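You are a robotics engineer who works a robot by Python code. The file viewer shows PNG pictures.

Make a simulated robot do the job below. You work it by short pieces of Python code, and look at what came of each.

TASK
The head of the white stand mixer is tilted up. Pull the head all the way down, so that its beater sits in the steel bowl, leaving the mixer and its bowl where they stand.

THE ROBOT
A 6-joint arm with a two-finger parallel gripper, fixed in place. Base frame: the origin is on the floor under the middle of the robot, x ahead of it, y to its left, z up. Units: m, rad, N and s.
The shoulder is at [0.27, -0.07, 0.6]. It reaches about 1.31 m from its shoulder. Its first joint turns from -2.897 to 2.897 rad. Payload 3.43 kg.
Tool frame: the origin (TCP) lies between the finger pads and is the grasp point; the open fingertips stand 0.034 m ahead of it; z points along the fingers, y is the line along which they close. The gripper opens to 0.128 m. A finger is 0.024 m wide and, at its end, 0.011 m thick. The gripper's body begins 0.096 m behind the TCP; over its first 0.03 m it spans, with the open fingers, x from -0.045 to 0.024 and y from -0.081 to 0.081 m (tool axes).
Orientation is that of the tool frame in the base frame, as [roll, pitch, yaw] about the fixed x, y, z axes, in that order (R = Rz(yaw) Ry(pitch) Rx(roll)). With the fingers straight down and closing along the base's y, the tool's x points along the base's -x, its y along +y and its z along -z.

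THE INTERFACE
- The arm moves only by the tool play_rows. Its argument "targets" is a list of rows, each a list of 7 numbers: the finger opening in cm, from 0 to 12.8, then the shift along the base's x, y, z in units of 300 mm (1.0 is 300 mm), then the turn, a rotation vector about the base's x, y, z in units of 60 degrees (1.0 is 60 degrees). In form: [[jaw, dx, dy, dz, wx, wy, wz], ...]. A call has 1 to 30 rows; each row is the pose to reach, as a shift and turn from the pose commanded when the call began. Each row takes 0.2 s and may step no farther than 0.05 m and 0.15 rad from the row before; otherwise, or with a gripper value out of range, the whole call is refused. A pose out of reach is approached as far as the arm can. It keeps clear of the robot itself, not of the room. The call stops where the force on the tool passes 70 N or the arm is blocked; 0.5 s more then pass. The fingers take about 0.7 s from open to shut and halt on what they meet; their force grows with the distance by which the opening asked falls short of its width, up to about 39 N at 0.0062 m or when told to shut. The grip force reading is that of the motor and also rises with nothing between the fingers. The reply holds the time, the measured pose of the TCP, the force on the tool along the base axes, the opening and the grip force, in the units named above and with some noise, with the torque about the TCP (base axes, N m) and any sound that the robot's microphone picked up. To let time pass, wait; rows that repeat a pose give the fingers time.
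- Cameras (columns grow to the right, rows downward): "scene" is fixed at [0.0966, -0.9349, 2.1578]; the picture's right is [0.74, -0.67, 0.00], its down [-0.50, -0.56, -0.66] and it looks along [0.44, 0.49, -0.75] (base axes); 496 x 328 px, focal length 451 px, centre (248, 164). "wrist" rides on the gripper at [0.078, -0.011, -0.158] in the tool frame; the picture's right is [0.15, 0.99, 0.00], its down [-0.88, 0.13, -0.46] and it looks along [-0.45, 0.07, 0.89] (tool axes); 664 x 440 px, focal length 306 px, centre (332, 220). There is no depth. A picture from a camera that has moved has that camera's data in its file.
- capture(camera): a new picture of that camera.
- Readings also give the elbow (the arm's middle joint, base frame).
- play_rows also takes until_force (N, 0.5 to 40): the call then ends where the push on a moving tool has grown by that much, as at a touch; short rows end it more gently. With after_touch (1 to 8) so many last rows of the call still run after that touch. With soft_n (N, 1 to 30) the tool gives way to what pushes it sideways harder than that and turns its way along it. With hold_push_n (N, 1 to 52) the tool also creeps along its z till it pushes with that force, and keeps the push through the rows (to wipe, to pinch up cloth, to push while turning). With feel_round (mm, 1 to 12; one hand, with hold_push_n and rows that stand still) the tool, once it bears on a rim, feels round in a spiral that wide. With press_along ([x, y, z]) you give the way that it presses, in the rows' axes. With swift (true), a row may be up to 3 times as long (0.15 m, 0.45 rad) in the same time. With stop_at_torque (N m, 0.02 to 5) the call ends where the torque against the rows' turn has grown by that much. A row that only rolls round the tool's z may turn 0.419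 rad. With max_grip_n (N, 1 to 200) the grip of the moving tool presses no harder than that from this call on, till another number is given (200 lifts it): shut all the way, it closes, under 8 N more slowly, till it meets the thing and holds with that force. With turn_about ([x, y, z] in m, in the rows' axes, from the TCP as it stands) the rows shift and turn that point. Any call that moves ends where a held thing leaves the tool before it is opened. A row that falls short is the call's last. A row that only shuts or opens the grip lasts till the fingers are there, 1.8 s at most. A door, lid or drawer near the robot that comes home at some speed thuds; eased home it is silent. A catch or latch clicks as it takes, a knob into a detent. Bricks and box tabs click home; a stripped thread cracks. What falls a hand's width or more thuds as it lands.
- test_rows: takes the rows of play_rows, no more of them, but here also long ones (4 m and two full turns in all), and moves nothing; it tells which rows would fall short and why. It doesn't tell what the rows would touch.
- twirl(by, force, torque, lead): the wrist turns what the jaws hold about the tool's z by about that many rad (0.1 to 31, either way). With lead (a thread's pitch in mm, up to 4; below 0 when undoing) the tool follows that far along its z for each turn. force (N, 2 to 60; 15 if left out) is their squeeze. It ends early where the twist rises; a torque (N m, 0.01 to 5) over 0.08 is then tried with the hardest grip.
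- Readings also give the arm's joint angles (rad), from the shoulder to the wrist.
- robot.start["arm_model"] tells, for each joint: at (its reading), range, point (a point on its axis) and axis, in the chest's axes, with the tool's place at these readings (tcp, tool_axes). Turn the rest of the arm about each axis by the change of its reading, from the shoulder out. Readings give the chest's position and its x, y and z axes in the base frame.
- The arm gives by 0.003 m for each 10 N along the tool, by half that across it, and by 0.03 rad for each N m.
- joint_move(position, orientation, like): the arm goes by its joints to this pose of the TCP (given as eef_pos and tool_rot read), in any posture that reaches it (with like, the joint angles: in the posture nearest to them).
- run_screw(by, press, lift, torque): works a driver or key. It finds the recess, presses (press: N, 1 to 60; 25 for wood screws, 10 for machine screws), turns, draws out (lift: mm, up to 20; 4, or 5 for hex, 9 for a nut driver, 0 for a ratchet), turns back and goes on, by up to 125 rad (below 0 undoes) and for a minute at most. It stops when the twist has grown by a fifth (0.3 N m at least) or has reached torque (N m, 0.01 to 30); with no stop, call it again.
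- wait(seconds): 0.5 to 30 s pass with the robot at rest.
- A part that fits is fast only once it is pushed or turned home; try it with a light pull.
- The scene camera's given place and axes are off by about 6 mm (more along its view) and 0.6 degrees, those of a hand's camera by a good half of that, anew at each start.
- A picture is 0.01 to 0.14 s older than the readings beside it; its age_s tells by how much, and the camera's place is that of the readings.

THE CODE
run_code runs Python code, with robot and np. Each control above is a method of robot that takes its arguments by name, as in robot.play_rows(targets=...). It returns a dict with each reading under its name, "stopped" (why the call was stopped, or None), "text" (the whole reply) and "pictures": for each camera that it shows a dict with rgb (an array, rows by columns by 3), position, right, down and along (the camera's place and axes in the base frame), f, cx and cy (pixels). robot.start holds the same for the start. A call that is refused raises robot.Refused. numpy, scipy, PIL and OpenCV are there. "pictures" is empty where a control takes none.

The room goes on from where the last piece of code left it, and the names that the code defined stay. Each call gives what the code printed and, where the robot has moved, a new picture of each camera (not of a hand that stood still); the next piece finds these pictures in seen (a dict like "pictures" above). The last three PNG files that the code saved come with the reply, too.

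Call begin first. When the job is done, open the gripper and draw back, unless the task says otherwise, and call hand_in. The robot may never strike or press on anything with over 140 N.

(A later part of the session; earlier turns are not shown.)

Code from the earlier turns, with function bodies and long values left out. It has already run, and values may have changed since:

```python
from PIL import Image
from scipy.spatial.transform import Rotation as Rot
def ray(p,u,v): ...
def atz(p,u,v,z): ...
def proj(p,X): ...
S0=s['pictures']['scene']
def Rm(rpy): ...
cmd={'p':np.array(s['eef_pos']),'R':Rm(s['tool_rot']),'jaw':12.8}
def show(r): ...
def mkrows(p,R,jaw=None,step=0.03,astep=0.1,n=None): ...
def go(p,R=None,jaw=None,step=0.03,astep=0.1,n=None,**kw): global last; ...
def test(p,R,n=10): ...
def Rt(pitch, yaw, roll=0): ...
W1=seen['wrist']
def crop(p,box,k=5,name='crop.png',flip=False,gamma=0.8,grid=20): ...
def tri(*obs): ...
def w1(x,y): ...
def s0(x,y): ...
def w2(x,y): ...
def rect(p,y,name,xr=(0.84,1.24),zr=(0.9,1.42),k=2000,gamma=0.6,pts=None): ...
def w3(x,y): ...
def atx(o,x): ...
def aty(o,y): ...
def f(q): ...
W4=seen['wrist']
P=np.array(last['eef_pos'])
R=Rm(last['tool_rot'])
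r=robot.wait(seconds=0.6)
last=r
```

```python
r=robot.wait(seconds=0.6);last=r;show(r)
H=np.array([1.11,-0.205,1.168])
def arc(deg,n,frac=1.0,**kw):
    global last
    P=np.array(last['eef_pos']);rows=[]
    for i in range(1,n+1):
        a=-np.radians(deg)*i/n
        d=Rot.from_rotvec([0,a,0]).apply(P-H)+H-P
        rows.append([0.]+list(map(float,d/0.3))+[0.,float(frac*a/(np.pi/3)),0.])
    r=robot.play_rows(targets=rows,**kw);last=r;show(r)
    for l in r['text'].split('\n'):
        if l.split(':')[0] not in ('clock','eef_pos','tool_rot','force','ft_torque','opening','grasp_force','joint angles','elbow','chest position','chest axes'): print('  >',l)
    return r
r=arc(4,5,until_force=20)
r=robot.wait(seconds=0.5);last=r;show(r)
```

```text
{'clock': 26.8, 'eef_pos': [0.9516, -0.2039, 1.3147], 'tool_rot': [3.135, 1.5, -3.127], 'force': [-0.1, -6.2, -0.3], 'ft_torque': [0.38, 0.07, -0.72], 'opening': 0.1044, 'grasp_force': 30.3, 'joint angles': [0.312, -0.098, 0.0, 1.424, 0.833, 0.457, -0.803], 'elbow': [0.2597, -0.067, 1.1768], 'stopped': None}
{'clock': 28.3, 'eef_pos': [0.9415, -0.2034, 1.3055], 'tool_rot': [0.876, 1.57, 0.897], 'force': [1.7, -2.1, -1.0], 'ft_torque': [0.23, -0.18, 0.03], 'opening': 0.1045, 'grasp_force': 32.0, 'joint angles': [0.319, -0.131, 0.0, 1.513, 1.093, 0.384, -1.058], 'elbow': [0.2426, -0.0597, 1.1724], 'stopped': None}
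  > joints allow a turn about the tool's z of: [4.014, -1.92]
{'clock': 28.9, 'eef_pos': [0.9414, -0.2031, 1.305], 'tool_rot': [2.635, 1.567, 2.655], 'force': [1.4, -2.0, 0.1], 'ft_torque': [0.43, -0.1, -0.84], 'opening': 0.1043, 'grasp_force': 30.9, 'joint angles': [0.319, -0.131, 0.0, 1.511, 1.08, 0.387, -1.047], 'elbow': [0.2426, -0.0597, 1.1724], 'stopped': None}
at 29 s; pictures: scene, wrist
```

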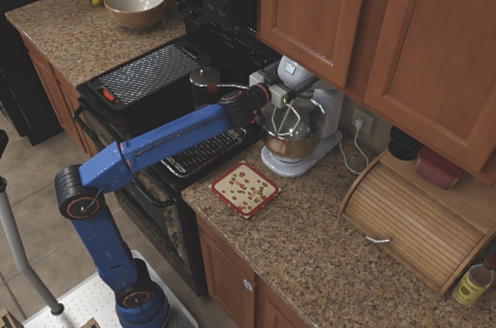

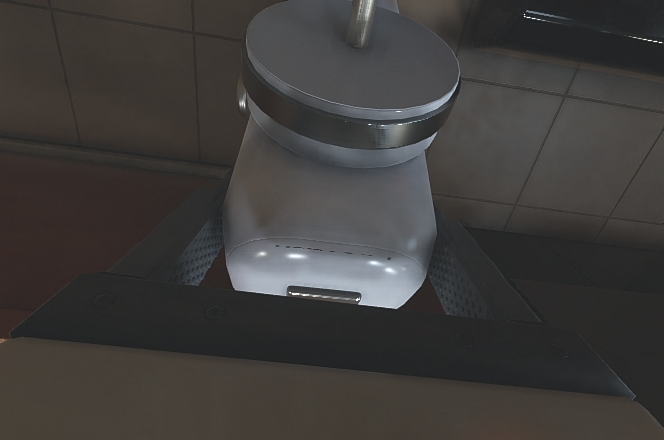

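```python
r=arc(5,5,until_force=15)
if not r['stopped']:
    r=arc(5,5,until_force=15)
r=robot.wait(seconds=0.8);last=r;show(r)
```

```text
{'clock': 29.8, 'eef_pos': [0.9403, -0.2045, 1.3025], 'tool_rot': [-0.903, 1.569, -0.881], 'force': [-5.9, -0.1, -4.6], 'ft_torque': [-0.06, 0.1, -1.01], 'opening': 0.1045, 'grasp_force': 31.8, 'joint angles': [0.321, -0.134, 0.0, 1.522, 1.108, 0.386, -1.079], 'elbow': [0.2411, -0.0603, 1.1751], 'stopped': "stopped in row 2: the force on the tool changed by as much as was asked; the commanded pose now lies on the row's line, as far along as the tool got"}
  > joints allow a turn about the tool's z of: [4.014, -1.92]
  > stopped in row 2: the force on the tool changed by as much as was asked; the commanded pose now lies on the row's line, as far along as the tool got
{'clock': 30.6, 'eef_pos': [0.9409, -0.2035, 1.3035], 'tool_rot': [-0.374, 1.562, -0.354], 'force': [-5.6, 1.3, -4.3], 'ft_torque': [-0.03, 0.3, 0.06], 'opening': 0.104, 'grasp_force': 30.9, 'joint angles': [0.319, -0.134, 0.0, 1.525, 1.127, 0.379, -1.1], 'elbow': [0.2411, -0.0603, 1.1751], 'stopped': None}
at 31 s; pictures: scene, wrist
```

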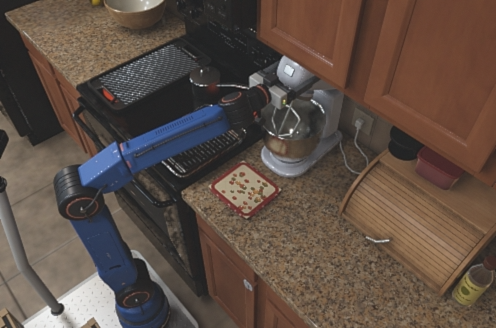

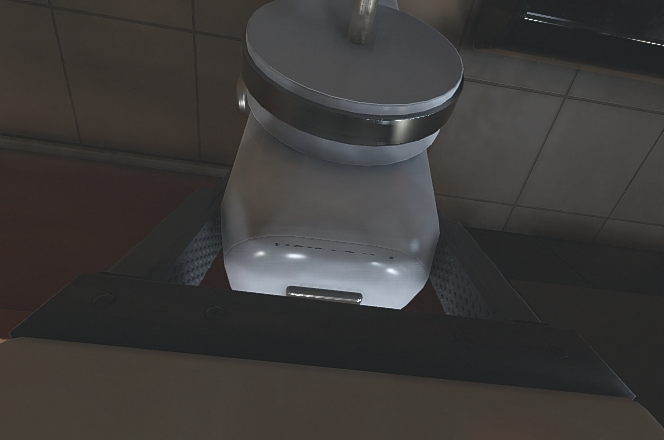

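```python
for i in range(3):
    r=arc(3,4,until_force=28)
    r2=robot.wait(seconds=0.5);last=r2;show(r2)
    if r['stopped'] or np.linalg.norm(r2['force'])>18: break
```

```text
{'clock': 31.9, 'eef_pos': [0.9342, -0.2042, 1.2947], 'tool_rot': [-0.074, 1.508, -0.053], 'force': [-5.8, 3.4, 0.4], 'ft_torque': [-0.11, 0.24, 0.8], 'opening': 0.1039, 'grasp_force': 30.5, 'joint angles': [0.325, -0.154, 0.0, 1.592, 1.395, 0.349, -1.365], 'elbow': [0.2283, -0.0545, 1.1741], 'stopped': None}
  > joints allow a turn about the tool's z of: [4.363, -1.571]
{'clock': 32.5, 'eef_pos': [0.9328, -0.2036, 1.2947], 'tool_rot': [-0.091, 1.512, -0.074], 'force': [-6.2, 4.9, 0.2], 'ft_torque': [-0.1, 0.28, 0.97], 'opening': 0.104, 'grasp_force': 30.1, 'joint angles': [0.325, -0.155, 0.0, 1.593, 1.381, 0.349, -1.354], 'elbow': [0.2285, -0.0577, 1.1694], 'stopped': None}
{'clock': 33.7, 'eef_pos': [0.9275, -0.2049, 1.2836], 'tool_rot': [-0.077, 1.453, -0.058], 'force': [-5.8, 4.3, -0.5], 'ft_torque': [-0.32, 0.17, -0.06], 'opening': 0.1039, 'grasp_force': 29.9, 'joint angles': [0.326, -0.171, 0.0, 1.658, 1.686, 0.346, -1.662], 'elbow': [0.2199, -0.0534, 1.1719], 'stopped': None}
  > joints allow a turn about the tool's z of: [4.712, -1.396]
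{'clock': 34.2, 'eef_pos': [0.9274, -0.2048, 1.2832], 'tool_rot': [-0.069, 1.455, -0.051], 'force': [-7.4, 3.3, -2.3], 'ft_torque': [-0.26, 0.16, 1.15], 'opening': 0.104, 'grasp_force': 30.5, 'joint angles': [0.326, -0.171, 0.0, 1.658, 1.688, 0.346, -1.662], 'elbow': [0.2199, -0.0534, 1.1719], 'stopped': None}
{'clock': 35.3, 'eef_pos': [0.9211, -0.205, 1.2745], 'tool_rot': [-0.054, 1.402, -0.033], 'force': [-6.8, 2.0, -0.6], 'ft_torque': [-0.27, 0.13, 0.02], 'opening': 0.1039, 'grasp_force': 29.7, 'joint angles': [0.328, -0.185, 0.0, 1.717, 1.946, 0.37, -1.92], 'elbow': [0.2134, -0.0509, 1.1713], 'stopped': None}
  > joints allow a turn about the tool's z of: [4.887, -1.047]
{'clock': 35.8, 'eef_pos': [0.9208, -0.2037, 1.2733], 'tool_rot': [-0.046, 1.411, -0.029], 'force': [-11.0, 0.9, -2.9], 'ft_torque': [-0.08, 0.34, 0.55], 'opening': 0.1039, 'grasp_force': 29.6, 'joint angles': [0.328, -0.185, 0.0, 1.716, 1.929, 0.367, -1.902], 'elbow': [0.2098, -0.049, 1.1707], 'stopped': None}
at 36 s; pictures: scene, wrist
```

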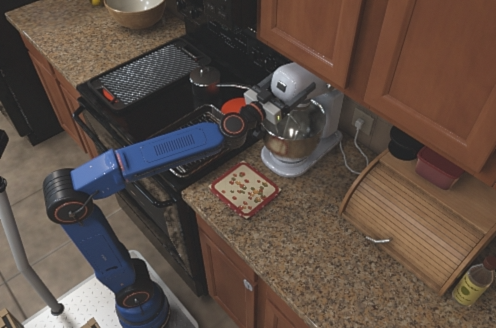

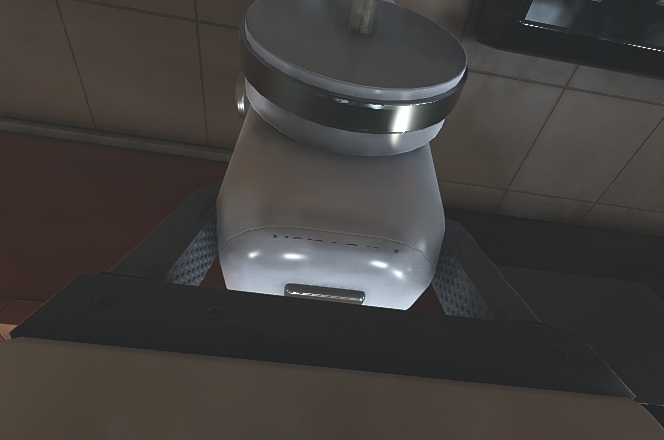

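```python
W5=seen['wrist'];S5=seen['scene']
crop(W5,(200,0,480,320),3,flip=False,name='a.png')
crop(S5,(220,30,400,200),6,name='b.png',gamma=0.9)
# badge lower edge from W4 and W2
A=tri((W4,460-448/4,320-422/4),w2(529,252));B=tri((W4,460-620/4,320-443/4),w2(638,262));print(A,B)
print({a:b for a,b in W5.items() if a!='rgb'})
```

```text
(array([ 0.9048, -0.1894,  1.3375]), [0.0003, 0.0003]) (array([ 0.9081, -0.2242,  1.3392]), [0.0, 0.0])
{'position': array([ 0.7772, -0.2195,  1.1703]), 'right': array([ 0.0049,  0.9884, -0.1522]), 'down': array([-0.5942,  0.1253,  0.7945]), 'along': array([0.8043, 0.0865, 0.5878]), 'f': 305.9, 'cx': 332.0, 'cy': 220.0, 'age_s': 0.04}
at 36 s; pictures: a.png, b.png
```

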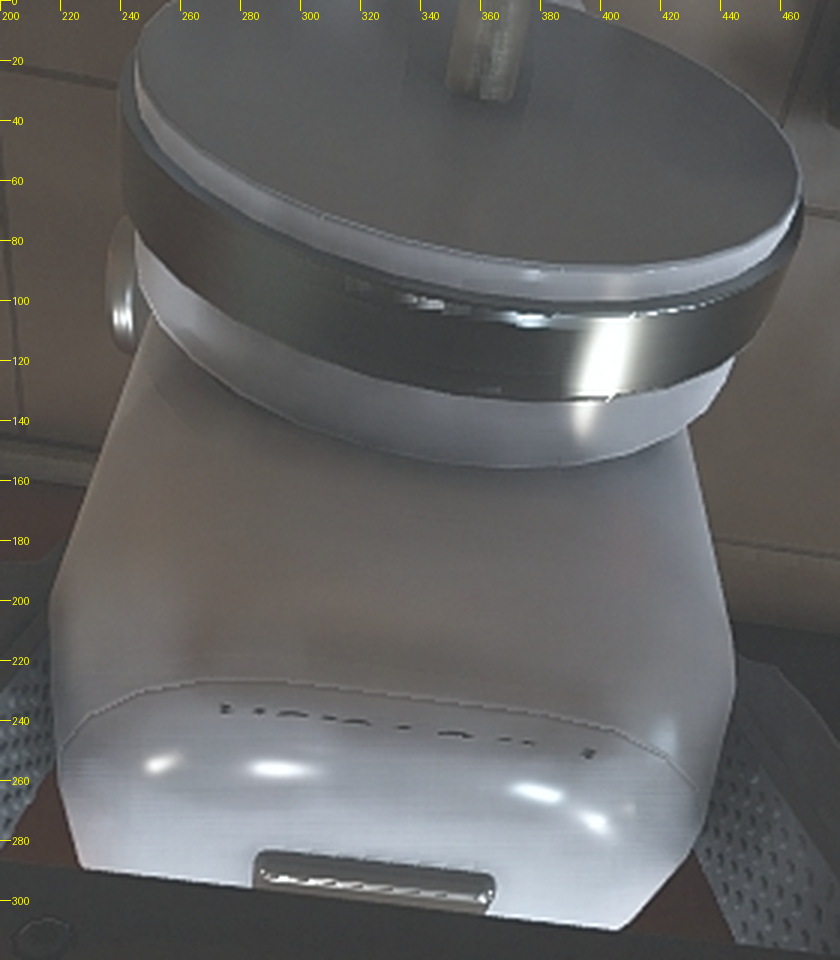

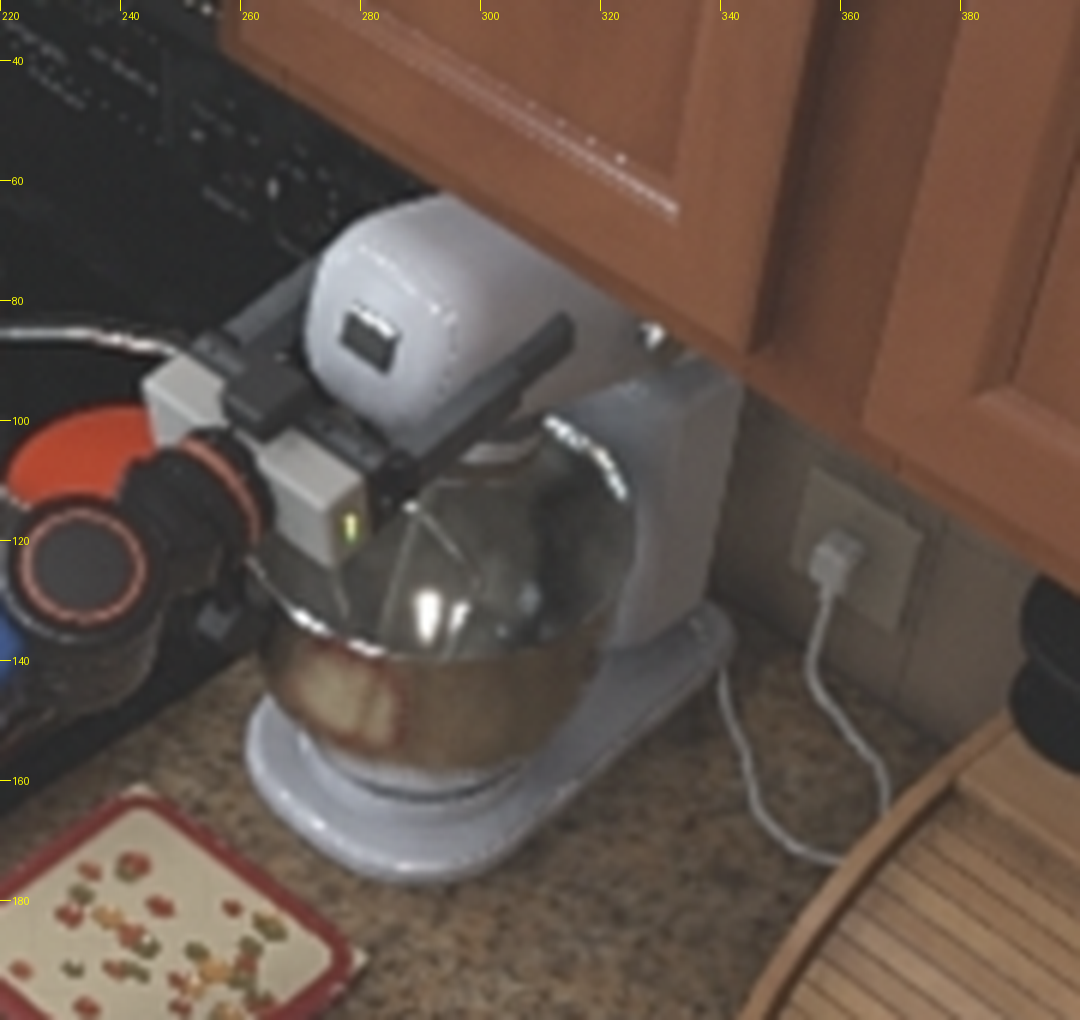

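```python
H=np.array([1.11,-0.205,1.152])
def mom(r):
    P=np.array(r['eef_pos']);F=np.array(r['force']);rel=P-H
    rad=np.array([rel[0],0,rel[2]]);rad/=np.linalg.norm(rad)
    return 'moment %.2f radial %.1f angle %.1f'%(np.cross(rel,F)[1]+r['ft_torque'][1],F@rad,np.degrees(np.arctan2(rel[2],-rel[0])))
for i in range(2):
    r=arc(5,5,frac=0.4,until_force=28,max_grip_n=200);print(mom(r))
    if r['stopped'] or np.linalg.norm(r['force'])>20: break
r2=robot.wait(seconds=0.5);last=r2;show(r2);print(mom(r2))
```

```text
{'clock': 37.5, 'eef_pos': [0.9111, -0.2034, 1.2547], 'tool_rot': [-0.022, 1.373, -0.013], 'force': [-4.2, 3.5, -4.1], 'ft_torque': [-0.36, 0.37, -0.44], 'opening': 0.1039, 'grasp_force': 39.2, 'joint angles': [0.332, -0.206, 0.0, 1.789, 2.138, 0.401, -2.112], 'elbow': [0.2004, -0.046, 1.1674], 'stopped': None}
  > joints allow a turn about the tool's z of: [5.061, -0.873]
moment -0.88 radial 1.9 angle 27.3
{'clock': 39.0, 'eef_pos': [0.9004, -0.2025, 1.2313], 'tool_rot': [-0.039, 1.359, -0.025], 'force': [-16.6, 5.5, -20.5], 'ft_torque': [-0.25, 0.98, 0.74], 'opening': 0.1038, 'grasp_force': 38.6, 'joint angles': [0.339, -0.222, 0.0, 1.859, 2.251, 0.447, -2.234], 'elbow': [0.1933, -0.0427, 1.168], 'stopped': None}
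  > joints allow a turn about the tool's z of: [5.236, -0.698]
  > heard: click
moment -4.63 radial 8.3 angle 20.7
{'clock': 39.5, 'eef_pos': [0.9006, -0.2025, 1.2314], 'tool_rot': [-0.034, 1.36, -0.024], 'force': [-17.0, 4.3, -19.7], 'ft_torque': [-0.36, 0.92, -0.02], 'opening': 0.1038, 'grasp_force': 37.9, 'joint angles': [0.339, -0.222, 0.0, 1.859, 2.251, 0.447, -2.234], 'elbow': [0.1933, -0.0427, 1.168], 'stopped': None}
moment -4.55 radial 8.9 angle 20.8
at 40 s; pictures: scene, wrist
```

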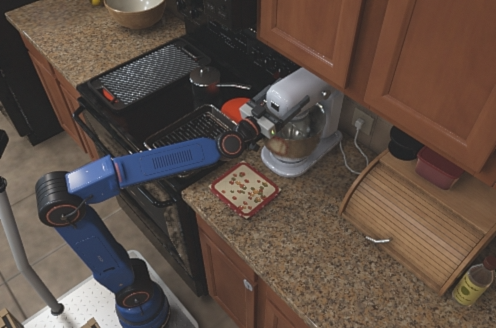

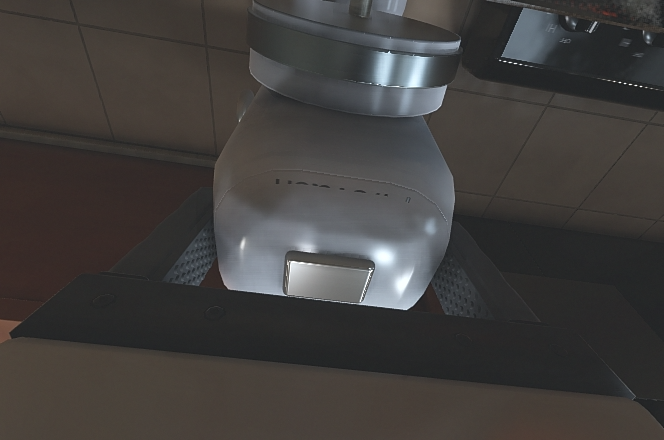

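```python
def shift(d,n=2,jaw=0.,**kw):
    global last
    rows=[[jaw]+[float(x)*i/n/0.3 for x in d]+[0,0,0] for i in range(1,n+1)]
    r=robot.play_rows(targets=rows,**kw);last=r;show(r)
    for l in r['text'].split('\n'):
        if 'heard' in l: print('  >',l)
    return r
for i in range(6):
    F=np.array(last['force'])
    d=np.array([np.clip(F[0]*0.00015,-0.0025,0.001),np.clip(F[1]*0.0001,-0.0005,0.0005),-0.002])
    r=shift(d);print(mom(r))
    if r['stopped'] or r['force'][2]>8: break
```

```text
{'clock': 40.2, 'eef_pos': [0.9006, -0.2023, 1.2311], 'tool_rot': [-0.027, 1.357, -0.022], 'force': [-7.4, 2.8, -14.6], 'ft_torque': [-0.37, 0.76, -0.31], 'opening': 0.1038, 'grasp_force': 37.6, 'joint angles': [0.335, -0.223, 0.0, 1.862, 2.272, 0.442, -2.253], 'elbow': [0.1933, -0.0427, 1.168], 'stopped': None}
moment -2.88 radial 1.8 angle 20.7
{'clock': 40.7, 'eef_pos': [0.9008, -0.2038, 1.23], 'tool_rot': [-0.032, 1.351, -0.027], 'force': [-4.8, 4.3, -11.1], 'ft_torque': [-0.22, 0.56, 0.86], 'opening': 0.1034, 'grasp_force': 37.8, 'joint angles': [0.333, -0.223, 0.0, 1.866, 2.293, 0.443, -2.276], 'elbow': [0.1922, -0.0429, 1.1667], 'stopped': None}
moment -2.14 radial 0.6 angle 20.4
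{'clock': 41.4, 'eef_pos': [0.9005, -0.2038, 1.2302], 'tool_rot': [-0.014, 1.346, -0.015], 'force': [-1.7, 1.0, -8.5], 'ft_torque': [-0.27, 0.5, 0.9], 'opening': 0.1033, 'grasp_force': 37.4, 'joint angles': [0.332, -0.225, 0.0, 1.868, 2.313, 0.447, -2.292], 'elbow': [0.1922, -0.0429, 1.1667], 'stopped': None}
moment -1.41 radial -1.4 angle 20.5
{'clock': 42.1, 'eef_pos': [0.8997, -0.2034, 1.2316], 'tool_rot': [-0.018, 1.337, -0.014], 'force': [-0.6, 0.6, -2.9], 'ft_torque': [-0.27, 0.31, 0.94], 'opening': 0.1032, 'grasp_force': 37.0, 'joint angles': [0.332, -0.225, 0.0, 1.871, 2.328, 0.456, -2.307], 'elbow': [0.1922, -0.0429, 1.1667], 'stopped': None}
moment -0.35 radial -0.5 angle 20.7
{'clock': 42.6, 'eef_pos': [0.8989, -0.2033, 1.2314], 'tool_rot': [-0.018, 1.333, -0.016], 'force': [-2.9, 0.8, -1.9], 'ft_torque': [-0.21, 0.23, 0.95], 'opening': 0.1032, 'grasp_force': 36.9, 'joint angles': [0.333, -0.225, 0.0, 1.874, 2.337, 0.461, -2.314], 'elbow': [0.1922, -0.0429, 1.1667], 'stopped': None}
moment -0.40 radial 2.0 angle 20.6
{'clock': 43.2, 'eef_pos': [0.8985, -0.2032, 1.2314], 'tool_rot': [-0.016, 1.326, -0.015], 'force': [0.6, -3.4, 2.1], 'ft_torque': [-0.19, -0.01, 0.94], 'opening': 0.103, 'grasp_force': 36.4, 'joint angles': [0.332, -0.223, 0.0, 1.878, 2.358, 0.468, -2.334], 'elbow': [0.1922, -0.0429, 1.1667], 'stopped': None}
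moment 0.48 radial 0.2 angle 20.6
at 43 s; pictures: scene, wrist
```

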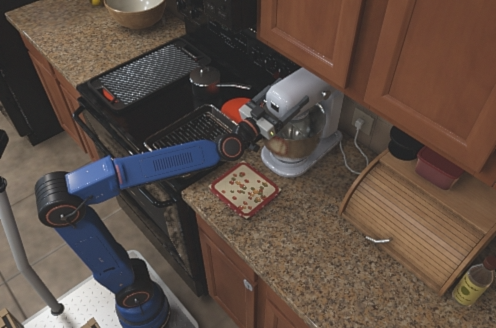

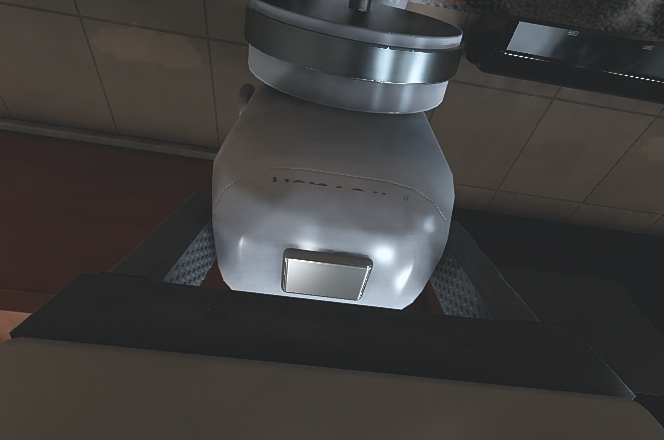

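```python
r=shift([-0.001,0,-0.005],n=4);print(mom(r))
r=shift([0.001,0,0.006],n=3);print(mom(r))
r=shift([0,0,0],n=6,jaw=12.8)
```

```text
{'clock': 44.1, 'eef_pos': [0.8987, -0.2032, 1.2308], 'tool_rot': [-0.028, 1.313, -0.022], 'force': [-1.2, -2.5, 12.5], 'ft_torque': [-0.25, -0.37, 1.04], 'opening': 0.103, 'grasp_force': 36.0, 'joint angles': [0.333, -0.223, 0.0, 1.885, 2.382, 0.487, -2.361], 'elbow': [0.1912, -0.0432, 1.1663], 'stopped': None}
moment 2.18 radial 5.5 angle 20.5
{'clock': 44.9, 'eef_pos': [0.8986, -0.203, 1.2311], 'tool_rot': [-0.032, 1.325, -0.029], 'force': [-5.1, -0.1, -0.3], 'ft_torque': [-0.21, 0.03, 0.91], 'opening': 0.103, 'grasp_force': 37.0, 'joint angles': [0.333, -0.225, 0.0, 1.88, 2.358, 0.469, -2.339], 'elbow': [0.1924, -0.0413, 1.1682], 'stopped': None}
moment -0.44 radial 4.7 angle 20.5
{'clock': 47.5, 'eef_pos': [0.8975, -0.2031, 1.2312], 'tool_rot': [-0.03, 1.328, -0.028], 'force': [-0.5, 0.3, 0.1], 'ft_torque': [0.01, 0.01, -0.03], 'opening': 0.1279, 'grasp_force': 0.0, 'joint angles': [0.333, -0.225, 0.0, 1.878, 2.346, 0.468, -2.325], 'elbow': [0.1897, -0.0436, 1.1682], 'stopped': None}
at 48 s; pictures: scene, wrist
```

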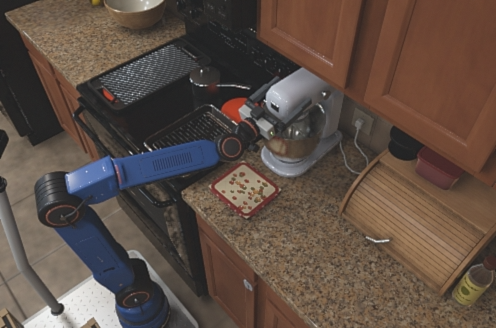

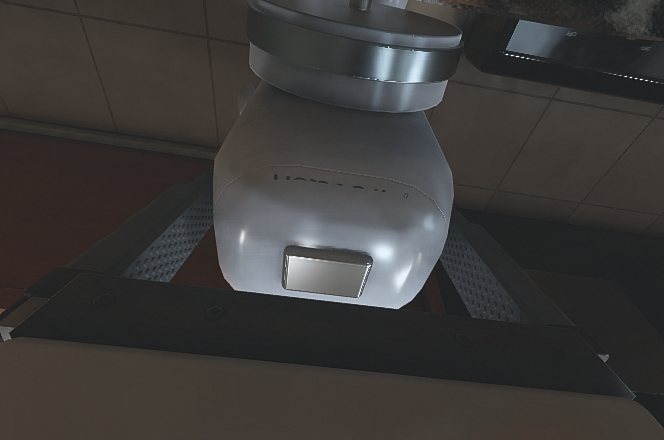

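```python
cmd['p']=np.array(last['eef_pos']);cmd['R']=Rm(last['tool_rot']);cmd['jaw']=12.8
r=go([0.77,-0.2035,1.235],step=0.015)
r=go([0.70,-0.22,1.27],Rt(70,0),astep=0.07)
W6=robot.capture(camera='wrist')['pictures']['wrist']
r=go([0.68,-0.50,1.27],Rt(65,35))
```

```text
{'clock': 49.8, 'eef_pos': [0.7716, -0.203, 1.2341], 'tool_rot': [-0.001, 1.324, 0.001], 'force': [-0.5, 0.0, 1.1], 'ft_torque': [-0.01, 0.01, -0.02], 'opening': 0.1279, 'grasp_force': 0.1, 'joint angles': [0.476, -0.431, 0.0, 2.021, 2.101, 0.545, -2.046], 'elbow': [0.091, 0.0207, 1.1387], 'stopped': None}
{'clock': 51.9, 'eef_pos': [0.7026, -0.2194, 1.2695], 'tool_rot': [3.125, 1.225, 3.122], 'force': [0.6, 0.9, -0.1], 'ft_torque': [-0.03, 0.0, -0.03], 'opening': 0.1279, 'grasp_force': 0.1, 'joint angles': [0.653, -0.424, 0.0, 1.63, 0.775, 0.953, -0.761], 'elbow': [0.1159, 0.0487, 1.1382], 'stopped': None}
{'clock': 54.4, 'eef_pos': [0.6836, -0.4995, 1.2714], 'tool_rot': [3.133, 1.134, -2.539], 'force': [-0.2, -0.1, 0.5], 'ft_torque': [-0.03, 0.05, -0.01], 'opening': 0.1279, 'grasp_force': 0.0, 'joint angles': [1.187, 0.222, 0.0, 0.946, 1.23, 1.93, -1.279], 'elbow': [0.3352, -0.2267, 1.1494], 'stopped': None}
at 54 s; pictures: scene, wrist
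```

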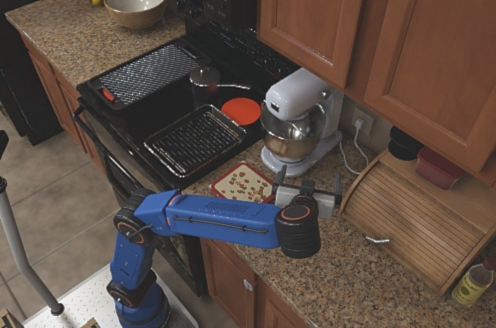

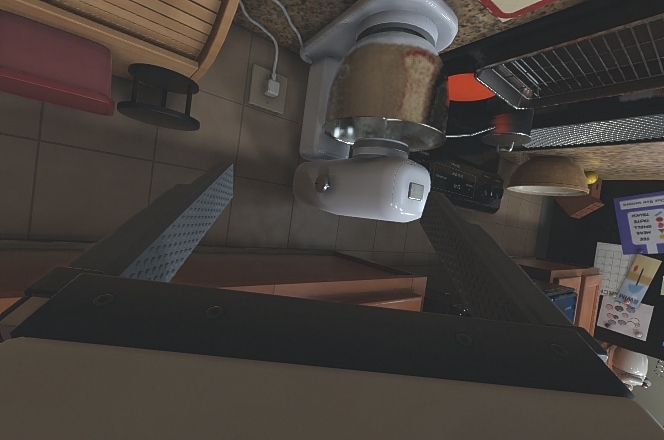

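```python
W7=seen['wrist'];S7=seen['scene']
a=crop(W1,(260,0,480,300),3,flip=True,name='t.png');b=crop(W7,(260,0,480,300),3,flip=True,name='t.png')
im=Image.new('RGB',(a.size[0]*2,a.size[1]));im.paste(a,(0,0));im.paste(b,(a.size[0],0));im.save('cmp.png')
a=crop(S0,(190,30,400,230),3,name='t.png');b=crop(S7,(190,30,400,230),3,name='t.png')
im=Image.new('RGB',(a.size[0]*2,a.size[1]));im.paste(a,(0,0));im.paste(b,(a.size[0],0));im.save('cmp2.png')
import os;os.remove('t.png')
rect(W7,-0.206,'r7.png',xr=(0.78,1.24),zr=(0.9,1.36))
```

```text
at 54 s; pictures: cmp.png, cmp2.png, r7.png
```

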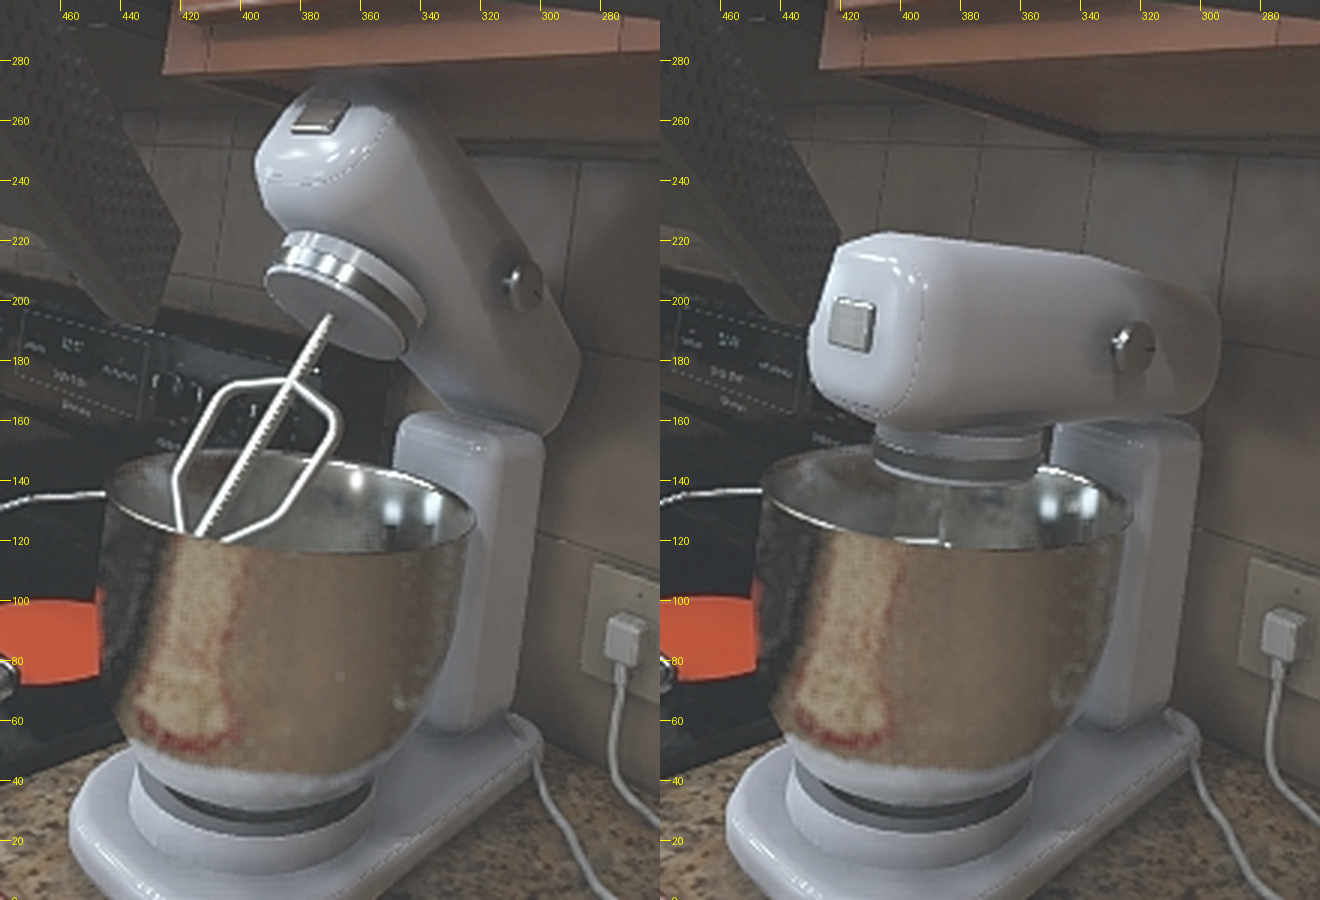

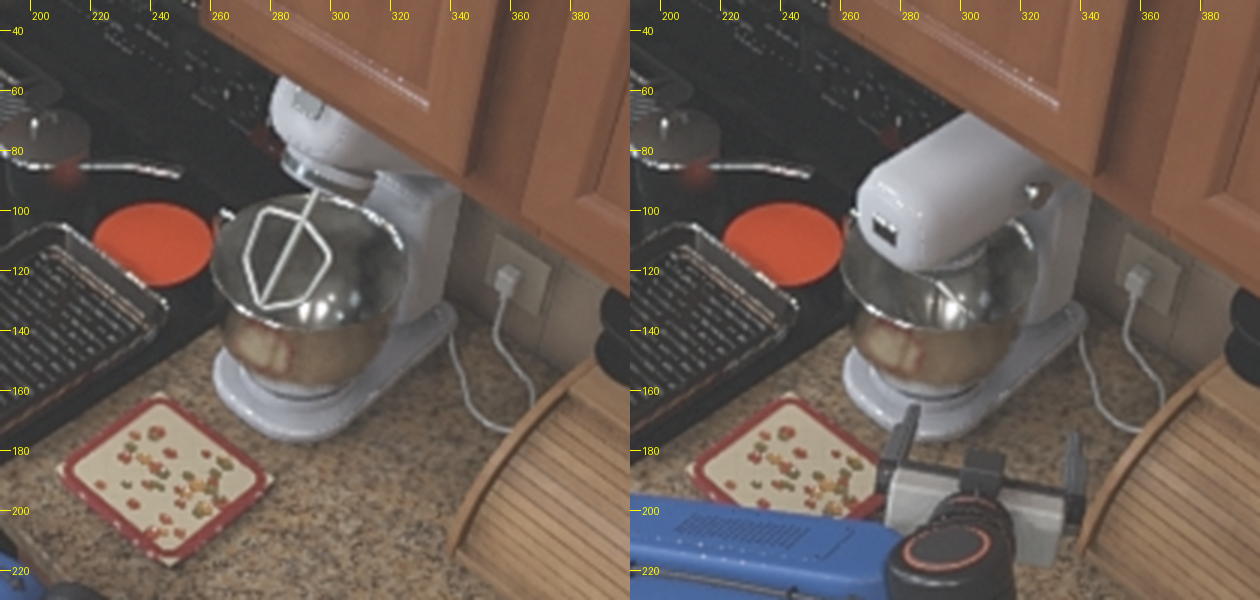

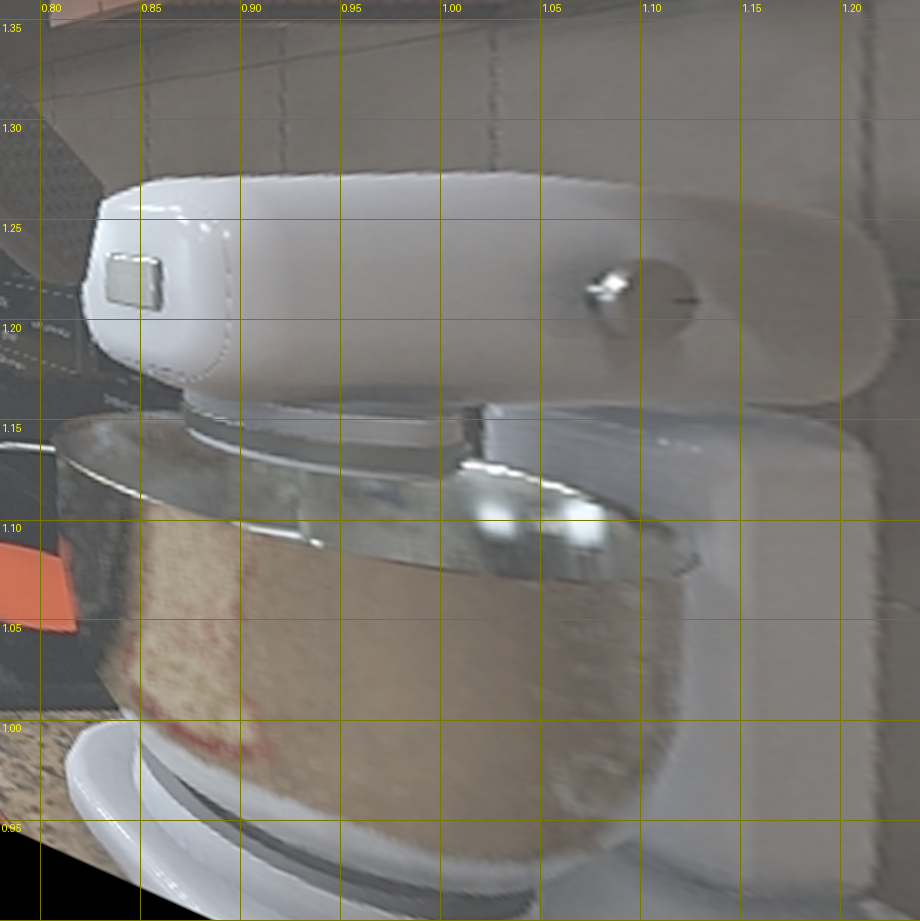

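Request:
hand_in()

```text
Handed in.
```

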